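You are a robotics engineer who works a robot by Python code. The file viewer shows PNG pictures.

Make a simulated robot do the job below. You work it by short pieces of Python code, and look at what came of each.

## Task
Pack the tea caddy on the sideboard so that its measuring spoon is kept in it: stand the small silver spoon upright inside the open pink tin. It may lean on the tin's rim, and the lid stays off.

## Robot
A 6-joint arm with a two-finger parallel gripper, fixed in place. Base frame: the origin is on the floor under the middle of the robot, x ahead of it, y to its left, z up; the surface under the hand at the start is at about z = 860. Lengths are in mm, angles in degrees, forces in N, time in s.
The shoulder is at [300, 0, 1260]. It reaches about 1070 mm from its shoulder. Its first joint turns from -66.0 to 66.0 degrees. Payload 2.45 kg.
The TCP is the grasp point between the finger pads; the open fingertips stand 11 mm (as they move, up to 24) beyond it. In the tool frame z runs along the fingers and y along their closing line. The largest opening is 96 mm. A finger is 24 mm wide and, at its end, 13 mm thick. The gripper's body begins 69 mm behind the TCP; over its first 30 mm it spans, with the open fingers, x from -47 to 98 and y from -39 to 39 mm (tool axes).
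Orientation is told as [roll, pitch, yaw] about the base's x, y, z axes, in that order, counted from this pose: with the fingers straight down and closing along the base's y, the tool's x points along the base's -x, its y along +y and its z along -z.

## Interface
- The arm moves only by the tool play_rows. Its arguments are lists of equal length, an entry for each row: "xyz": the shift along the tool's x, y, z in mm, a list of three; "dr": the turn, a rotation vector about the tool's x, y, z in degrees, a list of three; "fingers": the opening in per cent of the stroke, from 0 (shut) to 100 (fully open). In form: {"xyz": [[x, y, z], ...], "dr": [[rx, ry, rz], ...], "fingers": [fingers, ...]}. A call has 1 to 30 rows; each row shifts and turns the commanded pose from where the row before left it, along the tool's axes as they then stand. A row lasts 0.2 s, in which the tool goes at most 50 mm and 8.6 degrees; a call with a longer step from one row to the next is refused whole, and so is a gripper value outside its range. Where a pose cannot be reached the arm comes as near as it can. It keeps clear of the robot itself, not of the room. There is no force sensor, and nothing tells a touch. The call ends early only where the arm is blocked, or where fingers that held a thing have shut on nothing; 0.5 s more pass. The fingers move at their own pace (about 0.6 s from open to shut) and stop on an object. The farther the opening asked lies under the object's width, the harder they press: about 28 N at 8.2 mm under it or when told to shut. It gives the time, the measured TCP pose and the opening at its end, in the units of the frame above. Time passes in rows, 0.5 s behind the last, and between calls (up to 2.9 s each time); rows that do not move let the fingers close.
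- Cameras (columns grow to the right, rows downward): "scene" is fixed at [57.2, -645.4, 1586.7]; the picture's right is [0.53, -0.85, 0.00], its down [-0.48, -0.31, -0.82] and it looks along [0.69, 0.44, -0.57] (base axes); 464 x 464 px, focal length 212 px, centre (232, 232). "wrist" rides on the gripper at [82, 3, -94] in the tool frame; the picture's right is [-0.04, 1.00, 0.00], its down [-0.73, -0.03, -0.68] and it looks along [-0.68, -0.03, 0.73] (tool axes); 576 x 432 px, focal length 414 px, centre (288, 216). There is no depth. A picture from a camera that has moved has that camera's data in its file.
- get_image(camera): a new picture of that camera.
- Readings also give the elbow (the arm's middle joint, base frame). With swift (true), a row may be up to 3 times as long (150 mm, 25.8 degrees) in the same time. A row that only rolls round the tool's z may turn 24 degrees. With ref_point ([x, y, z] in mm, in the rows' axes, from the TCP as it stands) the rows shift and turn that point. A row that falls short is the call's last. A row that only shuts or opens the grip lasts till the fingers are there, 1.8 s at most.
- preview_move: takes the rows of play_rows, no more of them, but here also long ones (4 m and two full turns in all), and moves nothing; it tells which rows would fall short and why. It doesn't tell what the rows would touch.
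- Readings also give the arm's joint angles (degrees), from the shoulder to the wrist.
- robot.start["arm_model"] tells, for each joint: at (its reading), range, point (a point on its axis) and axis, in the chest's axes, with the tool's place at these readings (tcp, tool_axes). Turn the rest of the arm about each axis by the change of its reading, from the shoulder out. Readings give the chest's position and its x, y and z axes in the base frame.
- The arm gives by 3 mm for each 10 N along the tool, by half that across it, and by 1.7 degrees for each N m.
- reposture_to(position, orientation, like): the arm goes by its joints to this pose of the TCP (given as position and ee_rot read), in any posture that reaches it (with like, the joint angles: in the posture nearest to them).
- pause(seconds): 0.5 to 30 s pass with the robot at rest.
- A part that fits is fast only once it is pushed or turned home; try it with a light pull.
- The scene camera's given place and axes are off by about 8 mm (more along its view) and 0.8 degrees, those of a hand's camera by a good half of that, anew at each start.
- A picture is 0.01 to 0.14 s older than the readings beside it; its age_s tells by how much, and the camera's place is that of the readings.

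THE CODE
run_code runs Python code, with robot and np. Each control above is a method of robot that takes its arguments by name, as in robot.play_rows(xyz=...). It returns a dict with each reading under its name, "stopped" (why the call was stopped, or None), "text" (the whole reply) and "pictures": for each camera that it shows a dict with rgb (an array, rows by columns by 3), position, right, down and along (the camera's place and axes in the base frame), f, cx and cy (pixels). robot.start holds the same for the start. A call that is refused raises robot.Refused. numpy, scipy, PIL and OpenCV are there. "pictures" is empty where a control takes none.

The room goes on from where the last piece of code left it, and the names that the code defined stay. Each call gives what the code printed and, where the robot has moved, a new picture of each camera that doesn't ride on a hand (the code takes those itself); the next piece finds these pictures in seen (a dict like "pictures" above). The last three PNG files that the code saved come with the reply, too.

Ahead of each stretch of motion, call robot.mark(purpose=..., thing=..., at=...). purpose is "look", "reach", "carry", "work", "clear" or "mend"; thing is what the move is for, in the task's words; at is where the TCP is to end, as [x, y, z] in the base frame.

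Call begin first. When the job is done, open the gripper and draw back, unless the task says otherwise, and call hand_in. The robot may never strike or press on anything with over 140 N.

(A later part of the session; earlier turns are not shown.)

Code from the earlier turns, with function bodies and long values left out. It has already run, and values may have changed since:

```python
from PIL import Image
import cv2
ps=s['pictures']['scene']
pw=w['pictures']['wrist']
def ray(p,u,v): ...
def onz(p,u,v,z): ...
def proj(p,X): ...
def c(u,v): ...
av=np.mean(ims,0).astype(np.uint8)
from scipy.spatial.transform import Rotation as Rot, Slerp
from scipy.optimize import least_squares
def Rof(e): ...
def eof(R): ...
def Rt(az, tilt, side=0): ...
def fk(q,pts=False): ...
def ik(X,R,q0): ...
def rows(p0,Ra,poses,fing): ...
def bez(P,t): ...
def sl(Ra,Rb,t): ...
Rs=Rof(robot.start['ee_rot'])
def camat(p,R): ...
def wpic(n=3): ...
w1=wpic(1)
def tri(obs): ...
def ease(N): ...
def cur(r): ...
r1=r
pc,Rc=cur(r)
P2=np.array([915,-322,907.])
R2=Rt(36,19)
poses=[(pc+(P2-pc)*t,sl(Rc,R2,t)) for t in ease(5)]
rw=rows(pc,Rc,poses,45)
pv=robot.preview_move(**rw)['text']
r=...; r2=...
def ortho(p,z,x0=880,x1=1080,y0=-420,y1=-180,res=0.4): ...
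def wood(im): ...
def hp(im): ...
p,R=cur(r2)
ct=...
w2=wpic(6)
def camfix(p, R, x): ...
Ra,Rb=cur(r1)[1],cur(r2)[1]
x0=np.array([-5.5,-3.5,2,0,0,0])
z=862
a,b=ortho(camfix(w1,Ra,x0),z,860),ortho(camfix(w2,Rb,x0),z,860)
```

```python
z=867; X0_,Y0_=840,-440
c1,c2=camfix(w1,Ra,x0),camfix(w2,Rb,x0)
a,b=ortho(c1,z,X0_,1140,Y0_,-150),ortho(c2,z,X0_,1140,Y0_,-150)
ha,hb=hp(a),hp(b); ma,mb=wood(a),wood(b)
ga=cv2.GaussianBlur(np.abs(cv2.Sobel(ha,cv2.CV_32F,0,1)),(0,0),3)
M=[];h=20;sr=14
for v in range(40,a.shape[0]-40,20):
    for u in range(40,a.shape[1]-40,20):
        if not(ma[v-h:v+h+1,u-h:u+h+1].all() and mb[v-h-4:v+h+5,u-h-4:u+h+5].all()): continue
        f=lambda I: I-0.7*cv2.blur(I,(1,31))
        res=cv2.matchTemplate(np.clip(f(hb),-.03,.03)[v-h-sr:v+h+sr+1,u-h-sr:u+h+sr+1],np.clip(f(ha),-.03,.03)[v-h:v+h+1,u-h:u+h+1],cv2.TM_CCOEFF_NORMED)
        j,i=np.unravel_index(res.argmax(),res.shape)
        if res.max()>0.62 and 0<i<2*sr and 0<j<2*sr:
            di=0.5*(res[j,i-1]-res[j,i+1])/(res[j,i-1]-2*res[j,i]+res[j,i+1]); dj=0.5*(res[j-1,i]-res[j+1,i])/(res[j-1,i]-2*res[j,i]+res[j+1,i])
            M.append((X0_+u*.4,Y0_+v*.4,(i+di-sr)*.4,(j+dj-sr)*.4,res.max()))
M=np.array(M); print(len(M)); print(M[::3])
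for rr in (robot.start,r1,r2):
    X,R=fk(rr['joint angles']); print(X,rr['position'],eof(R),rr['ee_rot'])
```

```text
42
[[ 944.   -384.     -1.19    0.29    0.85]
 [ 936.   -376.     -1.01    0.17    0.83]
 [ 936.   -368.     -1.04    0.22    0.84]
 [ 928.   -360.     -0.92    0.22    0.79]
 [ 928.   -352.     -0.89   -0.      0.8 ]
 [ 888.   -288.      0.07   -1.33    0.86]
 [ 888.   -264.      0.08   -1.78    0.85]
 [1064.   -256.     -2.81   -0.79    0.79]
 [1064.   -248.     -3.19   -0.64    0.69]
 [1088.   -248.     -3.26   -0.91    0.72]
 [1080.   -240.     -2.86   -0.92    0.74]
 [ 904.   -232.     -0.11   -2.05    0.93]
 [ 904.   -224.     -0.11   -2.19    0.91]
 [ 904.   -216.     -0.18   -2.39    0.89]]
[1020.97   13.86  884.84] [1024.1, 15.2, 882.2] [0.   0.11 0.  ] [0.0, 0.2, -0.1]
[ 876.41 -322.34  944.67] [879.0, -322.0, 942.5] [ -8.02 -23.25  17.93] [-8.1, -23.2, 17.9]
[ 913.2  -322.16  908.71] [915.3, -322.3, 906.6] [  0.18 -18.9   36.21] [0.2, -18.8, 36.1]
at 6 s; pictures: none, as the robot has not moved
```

```python
U1=proj(c1,np.c_[M[:,0],M[:,1],np.full(len(M),867.)]); U2=proj(c2,np.c_[M[:,0]+M[:,2],M[:,1]+M[:,3],np.full(len(M),867.)])
def toolcam(w,rr):
    p,R=cur(rr); return dict(position=R.T@(w['position']-p),right=R.T@w['right'],down=R.T@w['down'],along=R.T@w['along'],f=413.5,cx=288,cy=216)
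for w_,rr in ((pw,robot.start),(w1,r1),(w2,r2)):
    t=toolcam(w_,rr); print(t['position'],t['along']*100,t['right']*100)
pads0=np.array([(262,310),(303,432),(935,285),(897,412)])/2
pads1=np.array([(282,110),(325,410),(986,84),(955,390)])/5+[170,105]
def perturb(w,rr,d):
    p,R=cur(rr); D=Rot.from_rotvec(np.radians(d[3:])).as_matrix(); q=dict(w); q['position']=p+D@(w['position']-p)+d[:3]
    for k in ('right','down','along'): q[k]=D@w[k]
    return q
back0=[(20,782),(576,769),(960,757)]; back1=[(10,424),(220,461),(460,502),(600,524),(770,553)]; back2=[(10,567),(250,603),(400,624),(700,668)]
def cams(x):
    return camfix(pw,Rs,x),perturb(camfix(w1,Ra,x),r1,x[7:13]),perturb(camfix(w2,Rb,x),r2,x[13:19])
def resid(x,full=False):
    k0,k1,k2=cams(x); z=x[6]
    e=np.array([proj(k2,onz(k1,*u,z))-v for u,v in zip(U1,U2)]).ravel()/0.5
    k=camfix(ct,np.eye(3),x); hw,dl,z1,z0=x[19:23]
    def pp(g,zz): return proj(k,[[hw,-g/2-dl,zz],[-hw,-g/2-dl,zz],[hw,g/2+dl,zz],[-hw,g/2+dl,zz]])
    ep=np.r_[(pp(95.5,z0)-pads0).ravel(),(pp(43.4,z1)-pads1).ravel()]/1.5
    eb=[]
    for kk,B in ((k0,back0),(k1,back1),(k2,back2)):
        for u,v in B:
            X=onz(kk,u/2,v/2,z); X[0]=x[23]+x[24]*(X[1]+200)/1000; eb.append((proj(kk,X)[1]-v/2)/1.0)
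    pr=np.r_[x[:3]/4,x[3:6]/0.4,x[7:10]/.3,x[10:13]/.08,x[13:16]/.3,x[16:19]/.08,(hw-11.5)/.7,(dl-.5)/.7,(z1-22)/2,(z0-11)/.7,x[24]/5]
    if full: return e,ep,np.array(eb)
    return np.r_[e,ep,eb,pr]
xi=np.r_[x0,862,np.zeros(12),11.5,.5,22,11,1170,0]
S=least_squares(resid,xi,loss='soft_l1'); xs_=S.x; print(xs_); print(np.sqrt(np.diag(np.linalg.inv(S.jac.T@S.jac))))
e,ep,eb=resid(xs_,True); print(e.std(),ep,eb)
k0,k1,k2=cams(xs_)
print('end',tri([(k1,240+297/6,35+114/6),(k2,596/2,123/2)]))
print('neck',tri([(k1,240+690/6,35+885/6),(k2,623/2,454/2)]))
print('tip',tri([(k1,240+810/6,35+1080/6),(k2,628/2,528/2)]))
```

```text
[ 83.93   1.65 -94.41] [-67.95  -2.7   73.32] [-4.04 99.92 -0.05]
[ 82.65   2.09 -94.54] [-67.83  -2.54  73.43] [-4.1  99.92 -0.34]
[ 82.68   3.37 -93.95] [-67.82  -2.58  73.45] [-3.9  99.93 -0.1 ]
[  -4.65   -5.02    2.78   -0.62    0.51   -0.22  861.77    0.03    0.18   -0.28   -0.03    0.08    0.03   -0.04   -0.18    0.23    0.09   -0.01
   -0.03   11.99    0.71   24.27   10.37 1177.51    0.27]
[0.87 0.84 1.42 0.22 0.16 0.28 1.02 0.28 0.33 0.36 0.07 0.09 0.07 0.28 0.33 0.34 0.11 0.07 0.07 0.24 0.41 1.19 1.01 2.69 3.84]
0.5323007847940314 [ 0.18 -0.01  0.56 -0.02 -0.75  0.2  -0.55 -0.05 -0.69  0.11 -0.23  0.06  0.55  0.03  0.38 -0.23] [ 0.86 -0.54 -0.01  0.17 -0.38 -0.26  0.64  0.63 -0.22 -0.5  -0.04  0.01]
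end (array([ 904.75, -328.45,  861.52]), [array([-0., -0.]), array([0. , 0.1])])
neck (array([ 974.26, -271.11,  874.66]), [array([ 0. , -0.5]), array([-0.1,  0.6])])
tip (array([1008.  , -243.65,  876.19]), [array([-0.,  0.]), array([-0., -0.])])
at 6 s; pictures: none, as the robot has not moved
```

```python
E=np.array([904.75,-328.45,861.5]); T=np.array([1008,-243.65,876.2]); az=np.degrees(np.arctan2(T[1]-E[1],T[0]-E[0])); sv=np.array([np.cos(np.radians(az)),np.sin(np.radians(az)),0]); nv=np.array([-sv[1],sv[0],0]); print(az)
def edges(im,v0,v1,u0,u1):
    f=im.astype(float); g=f[...,1]/f[...,0]; out=[]
    for v in range(v0,v1):
        a_,b_=u0(v),u1(v); row=g[v,a_:b_]; idx=np.where(row>0.74)[0]
        if len(idx)<3: continue
        i,j=idx[0],idx[0]
        while j+1<len(row) and row[j+1]>0.74: j+=1
        if i==0 or j+1>=len(row): continue
        out.append((v+.5,a_+i+.5-(row[i]-.74)/(row[i]-row[i-1]),a_+j+.5+(row[j]-.74)/(row[j]-row[j+1])))
    return np.array(out)
e1=edges(w1['rgb'],54,180,lambda v:265,lambda v:362); e2=edges(w2['rgb'],61,226,lambda v:262,lambda v:340)
for v,ul,ur in e2[4::7]:
    o=[]
    for u,col in ((ul,1),(ur,2)):
        zs=np.arange(855,885,.1); P=np.array([onz(k2,u,v,z) for z in zs]); uv=proj(k1,P); d=uv[:,0]-np.interp(uv[:,1],e1[:,0],e1[:,col]); X=P[np.abs(d).argmin()]
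        o+= [(X-E)@sv,(X-E)@nv,X[2]]
    print(np.array(o))
print('coaster',[onz(k2,u/2,v/2,864)[:2].round(1).tolist() for u,v in [(968,20),(985,95),(1040,148),(1140,165)]],[onz(k1,u/2,v/2,864)[:2].round(1).tolist() for u,v in [(850,2),(900,37),(985,55),(1080,47),(1150,28)]])
print('traycorner',onz(k2,705/2,597/2,861),'lid',onz(k1,125/2,355/2,861))
```

```text
39.39651857177152
[ -1.07  -4.56 864.4    1.77   5.22 862.4 ]
[  2.88  -7.27 862.8    4.14   7.31 863.2 ]
[  5.26  -8.27 863.3    7.23   7.65 863.1 ]
[  8.39  -8.43 863.2   10.41   7.78 863.  ]
[ 11.66  -8.49 863.1   13.51   7.79 863.1 ]
[ 14.78  -8.41 863.3   16.74   7.84 863.2 ]
[ 17.91  -8.33 863.6   19.98   7.75 863.4 ]
[ 21.08  -8.1  864.    22.68   7.52 864.2 ]
[ 24.49  -7.88 864.3   25.81   7.21 864.7 ]
[ 28.19  -7.47 864.5   29.29   6.77 865.  ]
[ 31.34  -6.89 865.3   32.52   6.1  865.6 ]
[ 34.28  -6.02 866.4   35.81   5.69 866.3 ]
[ 37.76  -5.77 867.1   38.1    5.55 867.9 ]
[ 41.15  -5.36 868.    41.93   5.36 868.4 ]
[ 44.8   -5.11 868.8   46.6    4.95 868.4 ]
[ 48.07  -4.66 870.    49.96   4.76 869.5 ]
[ 52.78  -4.45 870.3   53.76   4.52 870.4 ]
[ 56.55  -3.88 871.4   57.89   4.19 871.2 ]
[ 60.94  -3.5  872.2   63.33   3.82 871.3 ]
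[ 65.88  -3.22 872.8   68.61   3.6  871.7 ]
[ 70.09  -2.7  874.    73.69   3.56 872.4 ]
[ 75.01  -2.52 874.9   79.96   3.54 872.6 ]
[ 79.8   -2.5  876.    85.73   3.89 873.3 ]
coaster [[860.6, -296.8], [866.5, -283.3], [867.5, -266.1], [860.1, -248.1]] [[863.7, -289.2], [867.3, -277.2], [866.0, -260.9], [859.6, -246.7], [852.9, -238.8]]
traycorner [1081.08 -145.19  861.  ] lid [1076.63 -462.39  861.  ]
at 6 s; pictures: none, as the robot has not moved
```

```python
def scfix(x): return camfix(ps,np.eye(3),x)
cp=np.array([onz(k2,u/2,v/2,864)[:2] for u,v in [(968,20),(985,95),(1040,148),(1140,165)]]+[onz(k1,u/2,v/2,864)[:2] for u,v in [(850,2),(900,37),(985,55),(1080,47),(1150,28)]])
cc=least_squares(lambda c_:np.linalg.norm(cp-c_[:2],axis=1)-c_[2],[820,-270,45]).x; print(cc)
obs=[(E,(238+563/20,222+580/20),.5),(T,(238+440/20,222+205/20),.5),([cc[0],cc[1],864],(238+228/20,222+655/20),.5),([1024,15-52,871],c(313,380),1),([1024,15+52,871],c(232,352),1)]
def rs(x):
    k=scfix(x); e=[(proj(k,X)-uv)/s_ for X,uv,s_ in obs]
    b=[(onz(k,*c(*uv),861)[0]-1177.5)/6 for uv in [(1135,555),(500,360)]]
    f=[(onz(k,*c(1072,952),861)[0]-onz(k,*c(400,655),861)[0])/4]
    return np.r_[np.ravel(e),b,f,x[:3]/7,x[3:]/.6]
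S2=least_squares(rs,np.zeros(6)); print(S2.x,S2.fun); ks=scfix(S2.x)
def rbox(cx,cy,ang,a,b,z,rad=10):
    P=[]
    for i,(sx,sy) in enumerate([(1,1),(-1,1),(-1,-1),(1,-1)]):
        for t in np.radians(np.linspace(0,90,8)+90*i): P.append([sx*(a/2-rad)+rad*np.cos(t),sy*(b/2-rad)+rad*np.sin(t)])
    P=np.array(P); P=np.vstack([np.linspace(P[i],P[(i+1)%len(P)],40 if i%8==7 else 3,endpoint=False) for i in range(len(P))])
    c_,s_=np.cos(np.radians(ang)),np.sin(np.radians(ang)); return np.c_[cx+c_*P[:,0]-s_*P[:,1],cy+s_*P[:,0]+c_*P[:,1],np.full(len(P),z)]
top=np.array([(345,335),(375,385),(430,425),(480,465),(548,525),(610,535),(700,505),(780,470),(808,435),(750,375),(685,325),(585,247),(500,252),(420,290)])/20+[308,245]
bot=np.array([(215,700),(245,745),(280,775),(340,820),(410,888),(455,910),(560,880),(650,835)])/20+[308,245]
def rb(x):
    A=proj(ks,rbox(*x[:5],x[5]));B=proj(ks,rbox(*x[:5],862.5))
    return np.r_[[np.linalg.norm(A-t,axis=1).min() for t in top],[np.linalg.norm(B-t,axis=1).min() for t in bot]]
S3=least_squares(rb,[845,-668,-28,80,75,960],diff_step=1e-3); tin=S3.x; print(tin,S3.fun)
im=np.array(Image.fromarray(av[245:300,308:363]).resize((1100,1100),Image.BICUBIC))
for z in (862.5,tin[5]): cv2.polylines(im,[((proj(ks,rbox(*tin[:5],z))-[308,245])*20).astype(np.int32)],True,(0,255,0),1)
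Image.fromarray(im).save('s.png')
```

```text
[ 822.55 -272.29   45.03]
[ 5.76  1.38  2.27 -0.   -0.2   0.01] [-0.39 -1.97  0.76  2.55  0.05 -0.56 -0.25 -0.46 -0.18 -0.36  0.33  0.01 -0.62  0.82  0.2   0.32 -0.   -0.33  0.02]
[ 847.85 -666.1   -33.06   70.95   73.01  973.82] [0.39 0.36 0.12 0.06 0.16 0.3  0.11 0.22 0.36 0.13 0.12 0.27 0.24 0.15 0.06 0.24 0.11 0.34 0.28 0.06 0.48 0.25]
at 6 s; pictures: s.png
```

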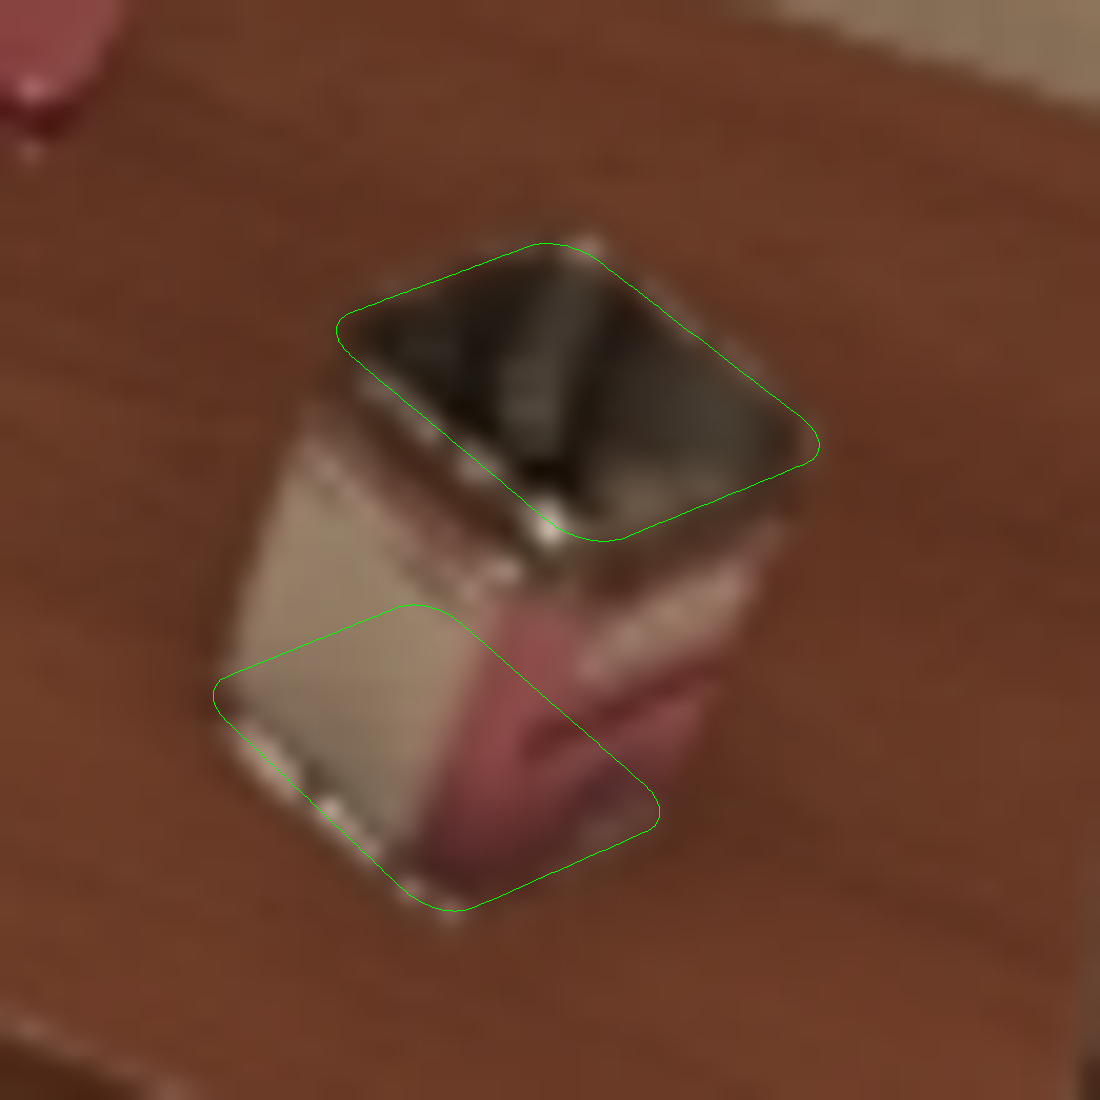

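```python
pc,Rc=P2.copy(),R2
P3=E+19*sv-0.3*nv; P3[2]=887.3; R3=Rt(az,21)
print(P3,ik(P3,R3,r['joint angles'])[0])
for t in (-55,-65):
    for z in (985,1110): print(ik(np.array([850,-663,z]),Rt(57,t),[38,67,0,30,-54,-87,-100]))
poses=[(bez([pc,[P3[0],P3[1],900],P3],t),sl(Rc,R3,t)) for t in ease(5)]
rw=rows(pc,Rc,poses,[41,37,33,33,33])
pv=robot.preview_move(**rw)['text']; print(pv)
if 'every row' in pv:
    robot.mark(purpose='reach',thing='small silver spoon',at=P3.tolist())
    r=robot.play_rows(**rw); print(r['text']); r3=r
    w3=wpic(4)
    Image.fromarray(w3['rgb']).resize((1152,864),Image.BICUBIC).save('w.png')
```

```text
[ 919.62 -316.62  887.3 ] [  33.32   37.79   -0.     82.01   21.62 -111.8   -63.18]
(array([ 38.19,  68.7 ,  -0.  ,  23.68, -54.77, -87.11, -94.93]), np.float64(5.977786348291576e-10))
(array([  38.19,   72.02,    0.  ,   34.85,  -55.04,  -95.47, -106.78]), np.float64(1.1605585208245904e-12))
(array([ 36.86,  72.32,  -0.  ,  11.2 , -65.46, -83.76, -85.72]), np.float64(0.05975574689216667))
(array([  36.86,   69.73,   -0.  ,   34.79,  -64.86,  -92.68, -104.76]), np.float64(2.962413368156918e-13))
every row is in reach
time_s: 7.0
position: [918.1, -318.1, 888.5]
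ee_rot: [0.1, -21.0, 39.6]
finger_gap: 31.7
joint angles: [33.4, 37.8, 0.0, 82.5, 21.8, -112.4, -63.2]
elbow: [555.9, -168.7, 935.9]
joints allow a turn about the tool's z of: [230.0, -100.0]
chest position: [302.1, 0.2, 1259.1]
chest axes: [[1.0, -0.0001, -0.0018], [0.0001, 1.0, 0.0004], [0.0018, -0.0004, 1.0]]
at 7 s; pictures: scene, w.png
```

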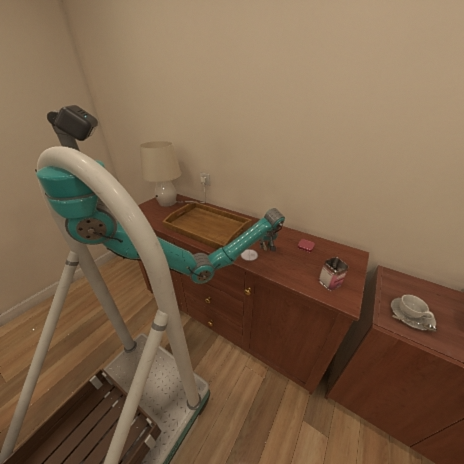

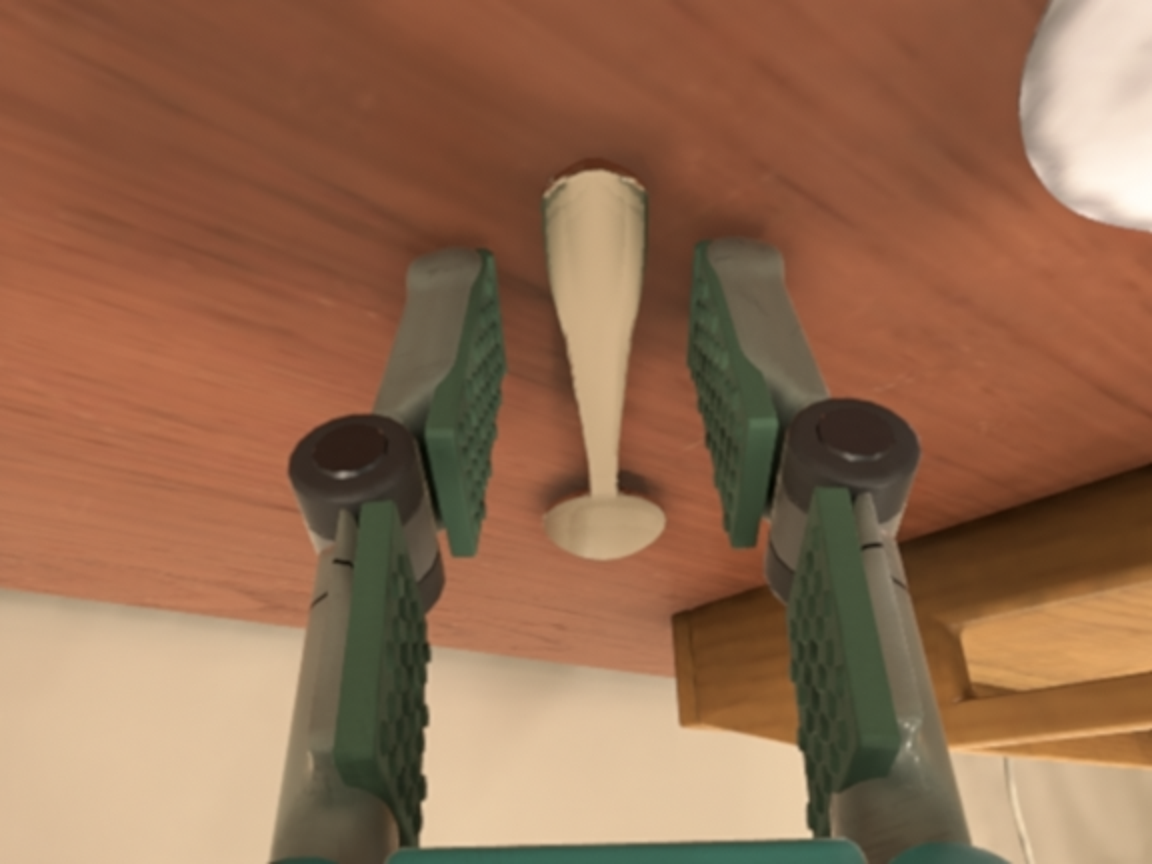

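```python
Rc3=cur(r3)[1]; k3=camfix(w3,Rc3,xs_)
print(toolcam(w3,r3)['position'], fk(r3['joint angles'])[0])
def match(ca,cb,z,X0_=840,Y0_=-440,X1=1140,Y1=-150,thr=.7):
    a,b=ortho(ca,z,X0_,X1,Y0_,Y1),ortho(cb,z,X0_,X1,Y0_,Y1); ma,mb=wood(a),wood(b)
    f=lambda I: np.clip(I-0.7*cv2.blur(I,(1,31)),-.03,.03); ha,hb=f(hp(a)),f(hp(b)); M=[];h=20;sr=14
    for v in range(40,a.shape[0]-40,20):
        for u in range(40,a.shape[1]-40,20):
            if not(ma[v-h:v+h+1,u-h:u+h+1].all() and mb[v-h-4:v+h+5,u-h-4:u+h+5].all()): continue
            res=cv2.matchTemplate(hb[v-h-sr:v+h+sr+1,u-h-sr:u+h+sr+1],ha[v-h:v+h+1,u-h:u+h+1],cv2.TM_CCOEFF_NORMED)
            j,i=np.unravel_index(res.argmax(),res.shape)
            if res.max()>thr and 0<i<2*sr and 0<j<2*sr:
                di=0.5*(res[j,i-1]-res[j,i+1])/(res[j,i-1]-2*res[j,i]+res[j,i+1]); dj=0.5*(res[j-1,i]-res[j+1,i])/(res[j-1,i]-2*res[j,i]+res[j+1,i])
                M.append((X0_+u*.4,Y0_+v*.4,(i+di-sr)*.4,(j+dj-sr)*.4))
    M=np.array(M); Z=np.full(len(M),z)
    return proj(ca,np.c_[M[:,:2],Z]),proj(cb,np.c_[M[:,:2]+M[:,2:],Z])
V2,V3=match(k2,k3,861.7); print(len(V2))
def resid3(x):
    k0,k1,k2=cams(x); k3=perturb(camfix(w3,Rc3,x),r3,x[25:31])
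    e=np.array([proj(k3,onz(k2,*u,x[6]))-v for u,v in zip(V2,V3)]).ravel()/0.5
    return np.r_[resid(x),e,x[25:28]/.3,x[28:31]/.08,(x[21]-22.8)/.5]
S=least_squares(resid3,np.r_[xs_,np.zeros(6)],loss='soft_l1'); x3=S.x; print(x3)
k0,k1,k2=cams(x3); k3=perturb(camfix(w3,Rc3,x3),r3,x3[25:31])
for (a,b) in [((493,252),(697,244)),((507,366),(687,358))]:
    da=ray(k3,a[0]/2,a[1]/2);db=ray(k3,b[0]/2,b[1]/2)
    s_=np.linalg.lstsq(np.c_[-da,db],nv*(31.7+2*x3[20]),rcond=None)[0]
    print(k3['position']+da*s_[0],k3['position']+db*s_[1])
kt=camfix(ct,np.eye(3),x3); print('tip by model',k3['position']+Rc3@(np.array([12,0,23.8])-kt['position']))
print('end',tri([(k1,240+297/6,35+114/6),(k2,596/2,123/2),(k3,596/2,170/2)]))
print('tip',tri([(k1,240+810/6,35+1080/6),(k2,628/2,528/2),(k3,604/2,560/2)]))
print('neck',tri([(k1,240+690/6,35+885/6),(k2,623/2,454/2),(k3,604/2,495/2)]))
Image.fromarray(w3['rgb'][70:200,190:410]).resize((1320,780),Image.BICUBIC).save('w.png')
```

```text
[ 82.01   2.97 -93.5 ] [ 917.69 -316.24  890.52]
87
[  -5.37   -4.7     2.18   -0.52    0.63   -0.1   861.58   -0.2     0.02   -0.5    -0.05    0.04    0.02   -0.1    -0.79   -0.05    0.13   -0.02
   -0.03   11.9     0.49   22.98    9.36 1178.72   -0.21    0.48    0.5     1.04   -0.      0.04    0.01]
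[ 929.62 -330.23  861.11] [ 908.87 -304.97  861.11]
[ 947.76 -315.48  868.17] [ 926.92 -290.3   867.96]
tip by model [ 917.41 -319.09  862.9 ]
end (array([ 905.26, -328.59,  861.55]), [array([-0.1,  0.3]), array([0.1, 0.5]), array([ 0.2, -1. ])])
tip (array([1008.61, -243.77,  875.78]), [array([ 0.3, -0.4]), array([ 0.4, -0.6]), array([-0.8,  1.2])])
neck (array([ 974.89, -271.18,  874.28]), [array([ 0.3, -0.9]), array([0.3, 0.1]), array([-0.7,  1.1])])
at 7 s; pictures: w.png
```

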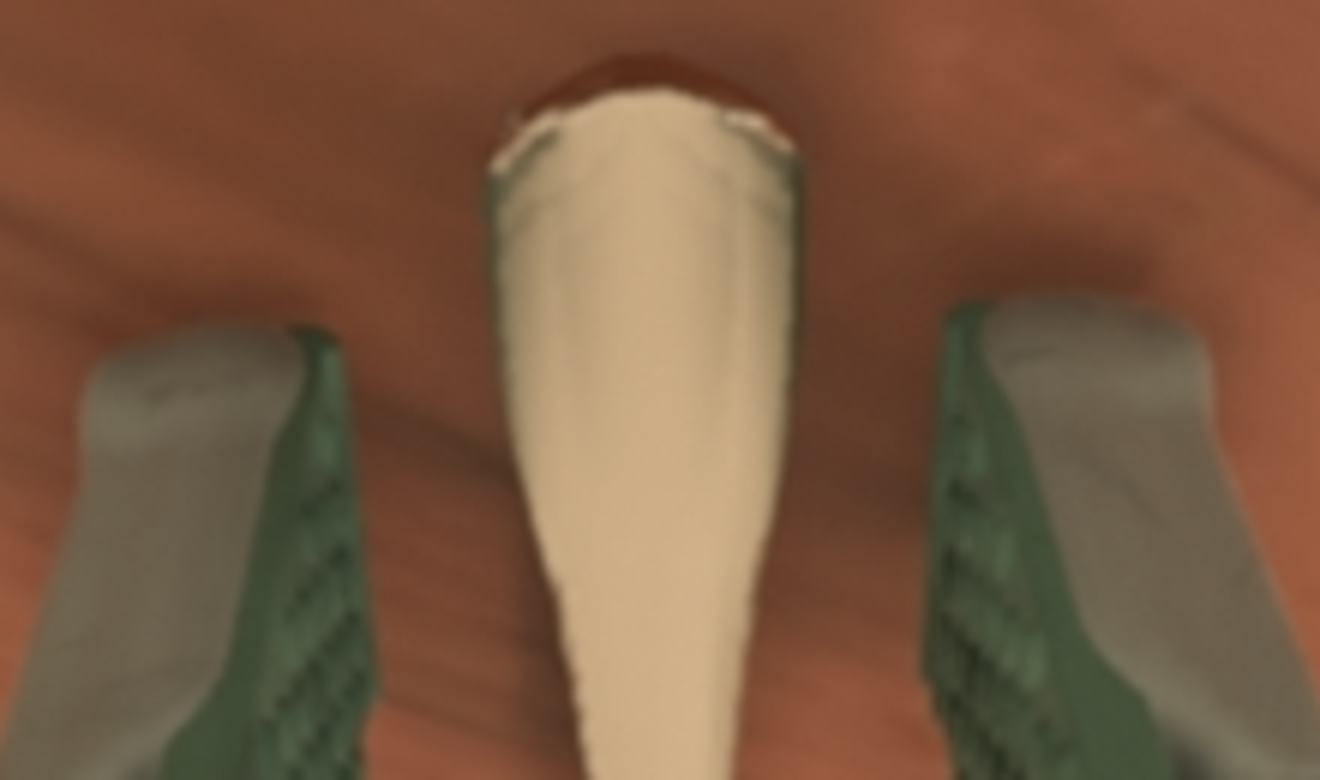

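```python
P4=P3+sv*1.5+[0,0,-0.8]
robot.mark(purpose='reach',thing='small silver spoon',at=P4.tolist())
rw=rows(P3,R3,[(P4,R3)]*4,[26,18,5,5])
r=robot.play_rows(**rw); print(r['text']); r4=r
w4=wpic(3)
Image.fromarray(w4['rgb']).resize((1152,864),Image.BICUBIC).save('w.png')
```

```text
time_s: 8.7
position: [921.4, -316.6, 889.1]
ee_rot: [0.0, -20.7, 39.5]
finger_gap: 15.8
joint angles: [33.3, 37.9, 0.0, 82.4, 21.5, -112.3, -63.1]
elbow: [558.1, -169.1, 933.2]
joints allow a turn about the tool's z of: [230.0, -100.0]
chest position: [302.1, 0.3, 1259.1]
chest axes: [[1.0, 0.0, -0.0017], [0.0, 1.0, 0.0004], [0.0017, -0.0004, 1.0]]
at 9 s; pictures: scene, w.png
```

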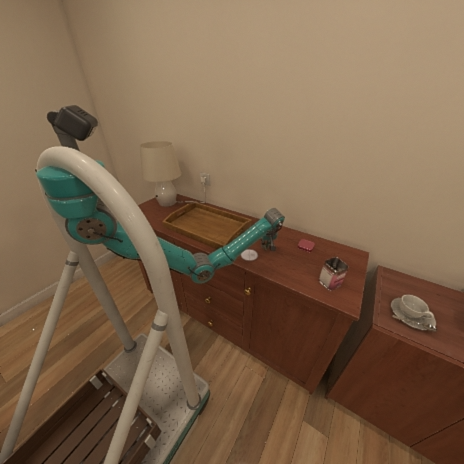

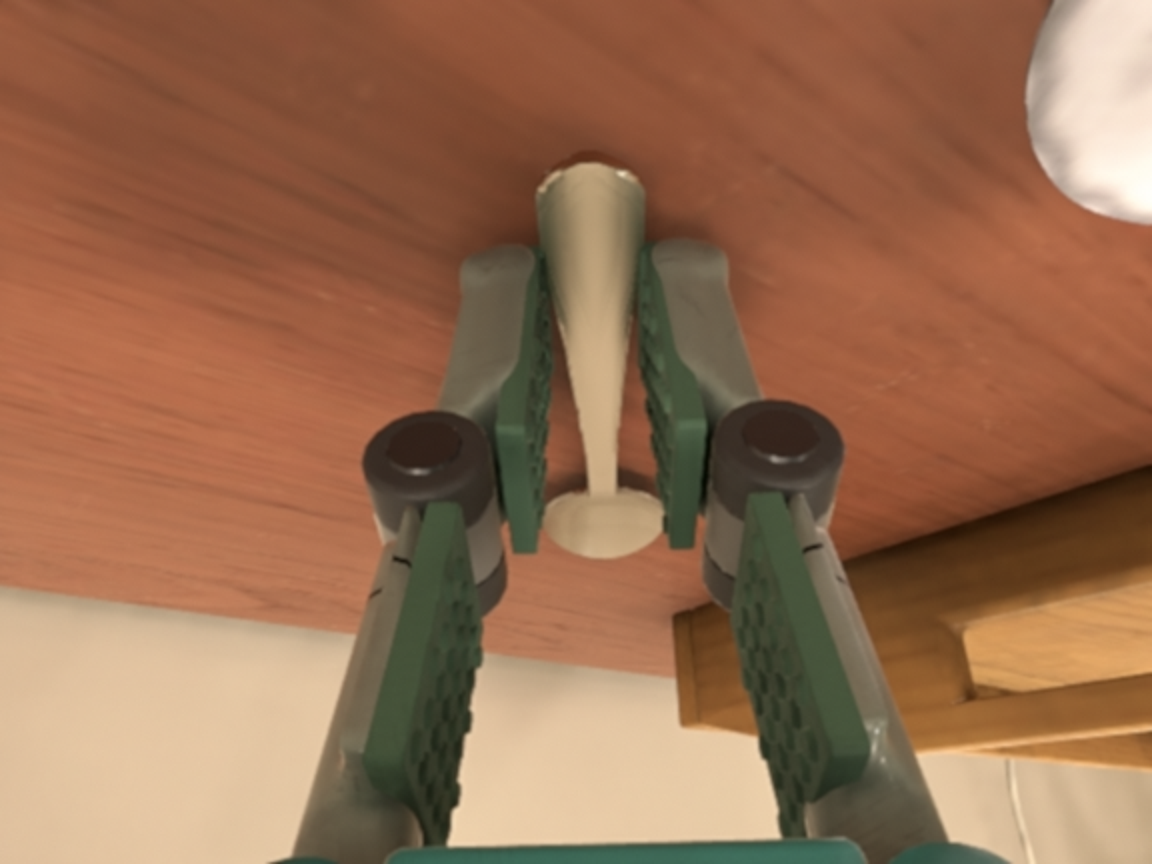

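```python
p4,R4=cur(r4)
Tt=R4.T@(np.array([1008.6,-243.8,875.8])-p4); Et=R4.T@(np.array([905.3,-328.6,862.5])-p4); print(Tt,Et)
R5=Rt(57,-58); tipgoal=np.array([846,-669,1005.]); P5=tipgoal-R5@Tt; print(P5)
def carry(t):
    u=t*t*(3-2*t)*0.7+0.3*t*t
    p=bez([P4,P4+[0,0,90],[930,-480,1125],P5],t)
    Rr=Rt(az+(57-az)*u,21+(-58-21)*u)
    rad=np.array([p[0]-300,p[1],0]); rad/=np.linalg.norm(rad); ax=np.cross([0,0,-1],rad)
    return p,Rot.from_rotvec(ax*np.radians(29*np.sin(np.pi*t)))  .as_matrix()@Rr
q=np.array(r4['joint angles'])
for t in np.linspace(0,1,16):
    p,R=carry(t); q,e=ik(p,R,q); print(round(t,2),p.round(),q.round(1),(p+R@Tt).round(),(p+R@[98,0,-69]).round())
```

```text
[-101.56    0.71   52.59] [28.16  0.98 17.79]
[ 841.57 -677.11 1119.  ]
0.0 [ 921. -316.  886.] [  33.2   37.8   -0.    81.9   21.6 -111.6  -63.1] [1008. -243.  874.] [ 831. -389.  916.]
0.07 [ 921. -318.  905.] [  33.3   36.4   -0.    87.    21.2 -109.8  -64.2] [1009. -246.  896.] [ 829. -390.  931.]
0.13 [ 921. -324.  925.] [  33.2   35.9    0.    90.8   19.3 -108.5  -65.9] [1009. -252.  915.] [ 828. -395.  951.]
0.2 [ 921. -334.  946.] [  33.    36.2   -0.    93.5   15.9 -107.9  -68.1] [1010. -264.  932.] [ 827. -403.  975.]
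0.27 [ 921. -348.  967.] [  32.5   37.2   -0.    95.1   11.  -107.8  -70.6] [1010. -280.  947.] [ 826. -412. 1002.]
0.33 [ 920. -366.  988.] [  31.9   38.9   -0.    95.5    4.7 -108.2  -73.4] [1010. -302.  959.] [ 825. -424. 1032.]
0.4 [ 918. -386. 1009.] [  31.2   41.1   -0.    94.7   -2.7 -108.7  -76.7] [1009. -328.  969.] [ 824. -436. 1063.]
0.47 [ 916. -410. 1029.] [  30.5   43.8   -0.    92.4  -10.9 -109.1  -80.4] [1005. -360.  977.] [ 824. -450. 1095.]
0.53 [ 912. -436. 1048.] [  30.1   46.8   -0.    88.7  -19.5 -109.1  -84.4] [ 998. -396.  984.] [ 826. -466. 1126.]
0.6 [ 908. -465. 1066.] [  30.    50.    -0.    83.7  -28.  -108.4  -88.5] [ 987. -434.  989.] [ 830. -484. 1155.]
0.67 [ 901. -496. 1081.] [  30.3   53.3   -0.    77.6  -35.9 -107.2  -92.5] [ 971. -474.  993.] [ 834. -505. 1180.]
0.73 [ 894. -529. 1095.] [  31.2   56.6   -0.    70.5  -42.8 -105.3  -96.2] [ 951. -515.  997.] [ 840. -529. 1202.]
0.8 [ 884. -564. 1106.] [  32.5   60.     0.    62.8  -48.6 -103.1  -99.7] [ 928. -556. 1001.] [ 845. -558. 1219.]
0.87 [ 872. -600. 1114.] [  34.2   63.5   -0.    54.5  -53.1 -100.4 -102.8] [ 902. -595. 1003.] [ 849. -592. 1231.]
0.93 [ 858. -638. 1118.] [  36.4   67.4   -0.    45.3  -56.2  -97.4 -105.5] [ 875. -633. 1005.] [ 849. -630. 1237.]
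1.0 [ 842. -677. 1119.] [  38.9   72.5    0.    33.8  -57.7  -93.7 -106.9] [ 846. -669. 1005.] [ 845. -672. 1239.]
at 9 s; pictures: none, as the robot has not moved
```

```python
def carry(t):
    u=t*t*(3-2*t)*0.7+0.3*t*t
    p=bez([P4,P4+[0,0,90],[930,-480,1125],P5],t)
    Rr=Rt(az+(57-az)*u,21+(-58-21)*u)
    rad=np.array([p[0]-300,p[1],0]); rad/=np.linalg.norm(rad); ax=np.cross([0,0,-1],rad)
    return p,Rot.from_rotvec(ax*np.radians(26*np.sin(np.pi*t))).as_matrix()@Rr
poses=[carry(t) for t in (0.015,0.04,0.075,0.11,0.135)]
rw=rows(P4,R3,poses,5)
pv=robot.preview_move(**rw)['text']; print(pv)
if 'every row' in pv:
    robot.mark(purpose='carry',thing='small silver spoon',at=P5.tolist())
    r=robot.play_rows(**rw); print(r['text']); r5=r; cmd=poses[-1]; print(cmd[0],eof(cmd[1]))
    w5=wpic(3)
    Image.fromarray(w5['rgb']).resize((1152,864),Image.BICUBIC).save('w.png')
```

```text
every row is in reach
time_s: 10.1
position: [920.4, -324.7, 925.8]
ee_rot: [-10.4, -21.5, 44.0]
finger_gap: 15.8
joint angles: [33.3, 36.5, 0.0, 90.3, 19.4, -110.0, -65.9]
elbow: [546.1, -163.3, 925.5]
joints allow a turn about the tool's z of: [230.0, -100.0]
chest position: [302.3, 0.2, 1259.1]
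chest axes: [[1.0, 0.0, -0.0019], [0.0, 1.0, 0.0005], [0.0019, -0.0005, 1.0]]
[ 921.02 -324.33  925.62] [-10.64 -21.58  43.7 ]
at 10 s; pictures: scene, w.png
```

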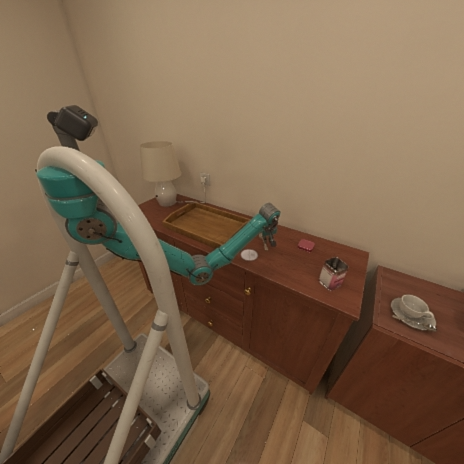

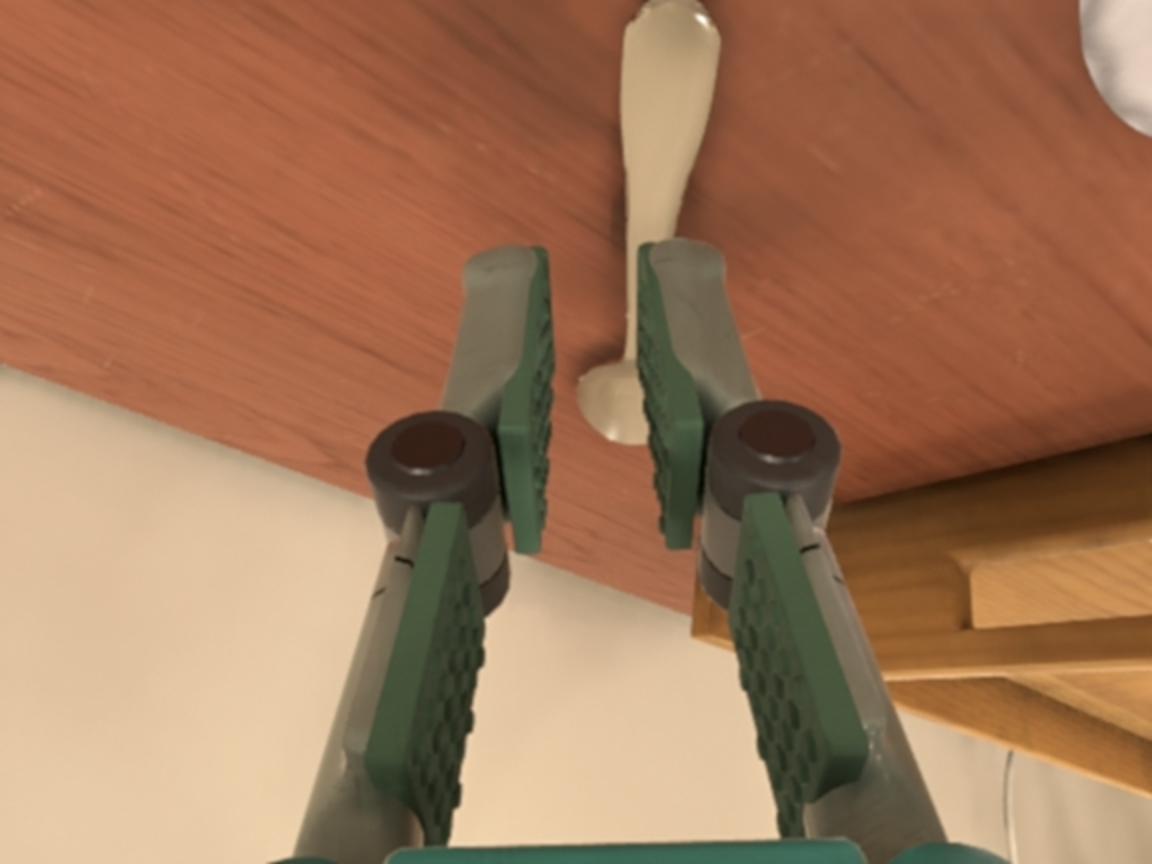

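```python
g=robot.get_image(camera='wrist'); print(g['text'])
k5=camfix(w5,cur(r5)[1],x3)
print('if unmoved',proj(k5,[[905.3,-328.6,861.6],[974.9,-271.2,874.3],[1008.6,-243.8,875.8]])*2)
print(onz(k5,672/2,-5/2,861.6),onz(k5,636/2,361/2,874.3),onz(k5,628/2,443/2,875.8))
Image.fromarray(g['pictures']['wrist']['rgb']).resize((1152,864),Image.BICUBIC).save('w.png')
sa=np.mean([robot.get_image(camera='scene')['pictures']['scene']['rgb'] for i in range(4)],0).astype(np.uint8)
Image.fromarray(sa[195:275,225:305]).resize((960,960),Image.BICUBIC).save('s.png')
Image.fromarray(np.vstack([w4['rgb'][100:200,220:380],w5['rgb'][100:200,220:380]])).resize((960,1200),Image.BICUBIC).save('o.png')
```

```text
taken
if unmoved [[696.46  24.04]
 [653.51 372.56]
 [642.99 449.68]]
[ 904.39 -334.97  861.6 ] [ 974.3  -277.71  874.3 ] [1008.99 -249.47  875.8 ]
at 10 s; pictures: w.png, s.png, o.png
```

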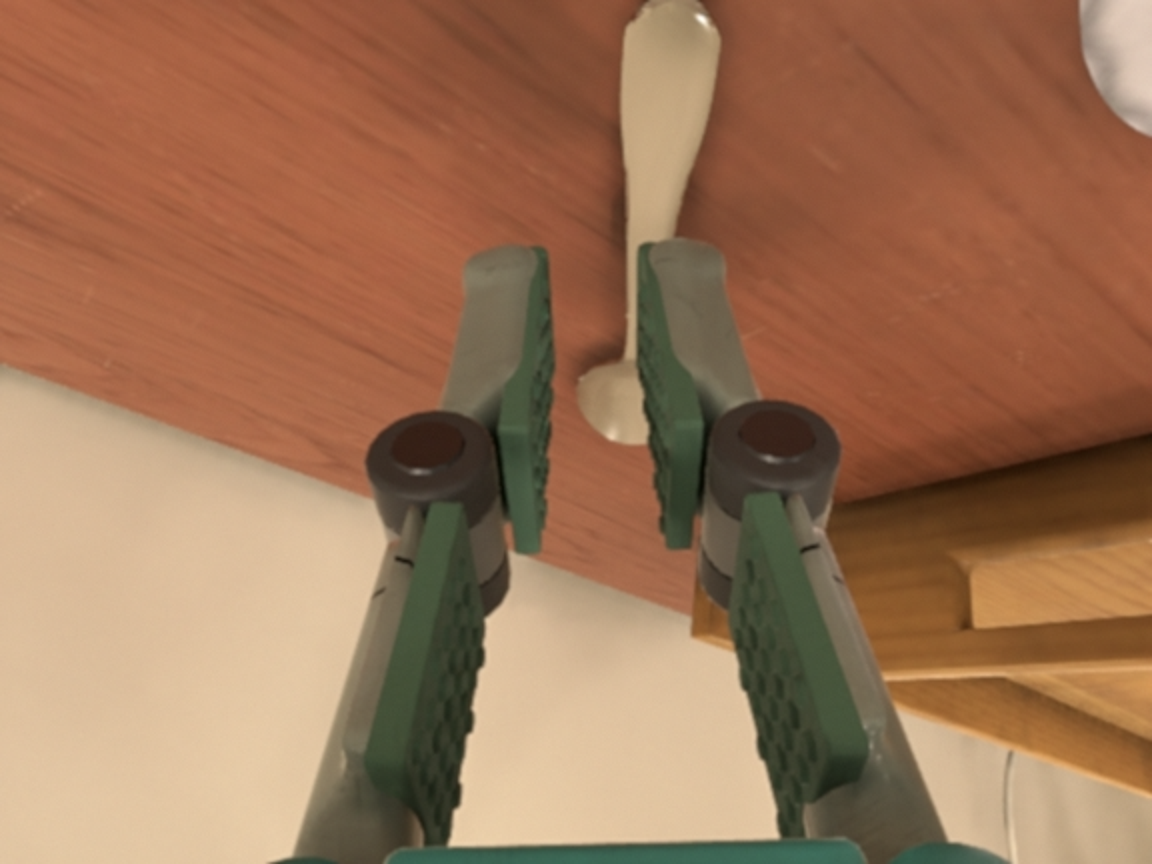

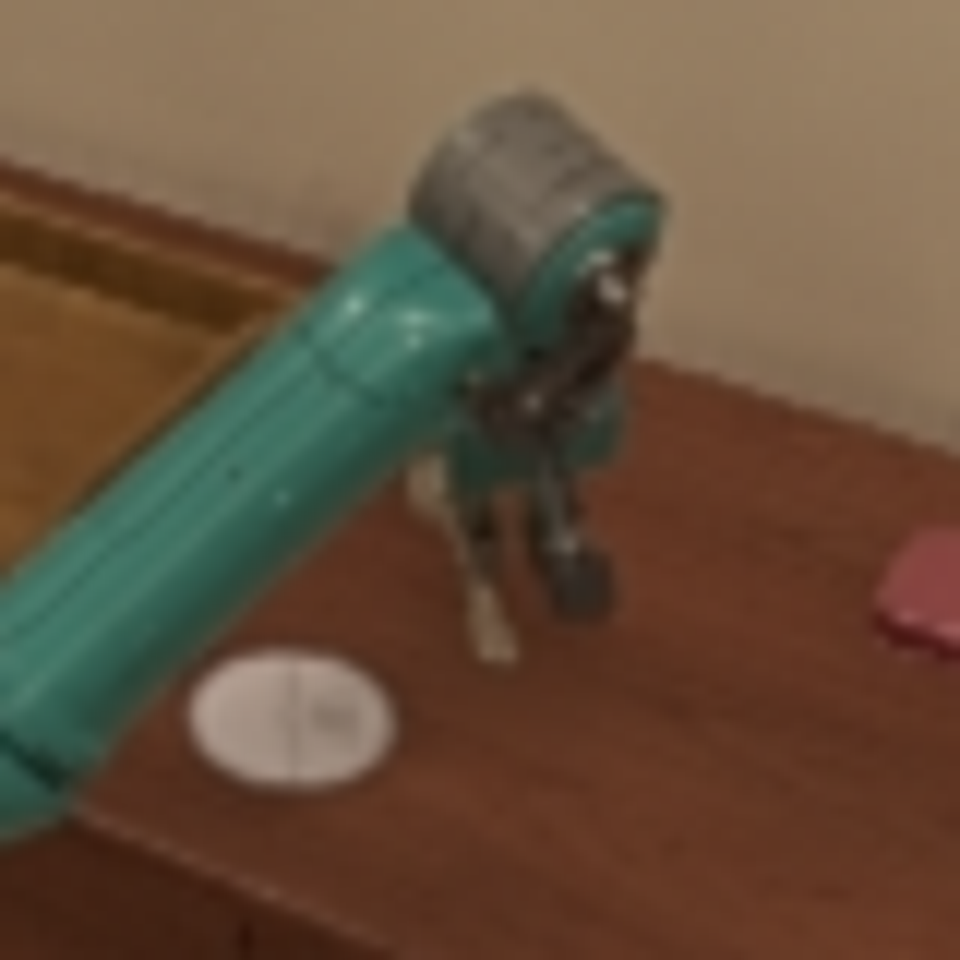

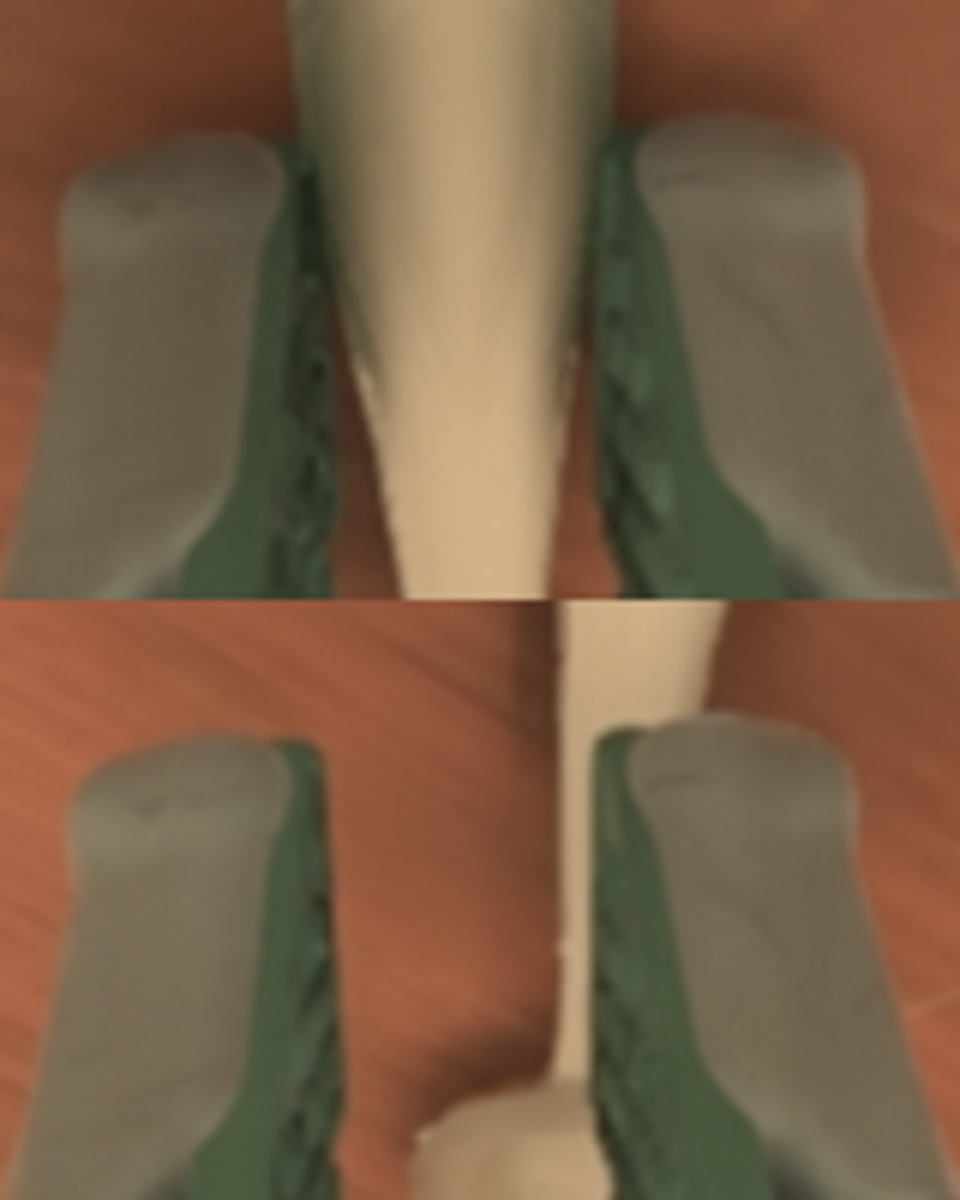

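```python
rp=robot.pause(seconds=0.5); print(rp['text'])
w6=wpic(4)
Image.fromarray(w6['rgb']).resize((1152,864),Image.BICUBIC).save('w.png')
Image.fromarray(pw['rgb'][135:345,40:180]).resize((840,1260),Image.BICUBIC).save('o.png')
```

```text
time_s: 10.8
position: [920.2, -324.8, 925.7]
ee_rot: [-10.4, -21.5, 44.0]
finger_gap: 6.0
joint angles: [33.3, 36.5, 0.0, 90.3, 19.4, -110.0, -65.9]
elbow: [546.1, -163.3, 925.5]
chest position: [302.3, 0.2, 1259.1]
chest axes: [[1.0, 0.0, -0.0019], [0.0, 1.0, 0.0005], [0.0019, -0.0005, 1.0]]
at 11 s; pictures: scene, w.png, o.png
```

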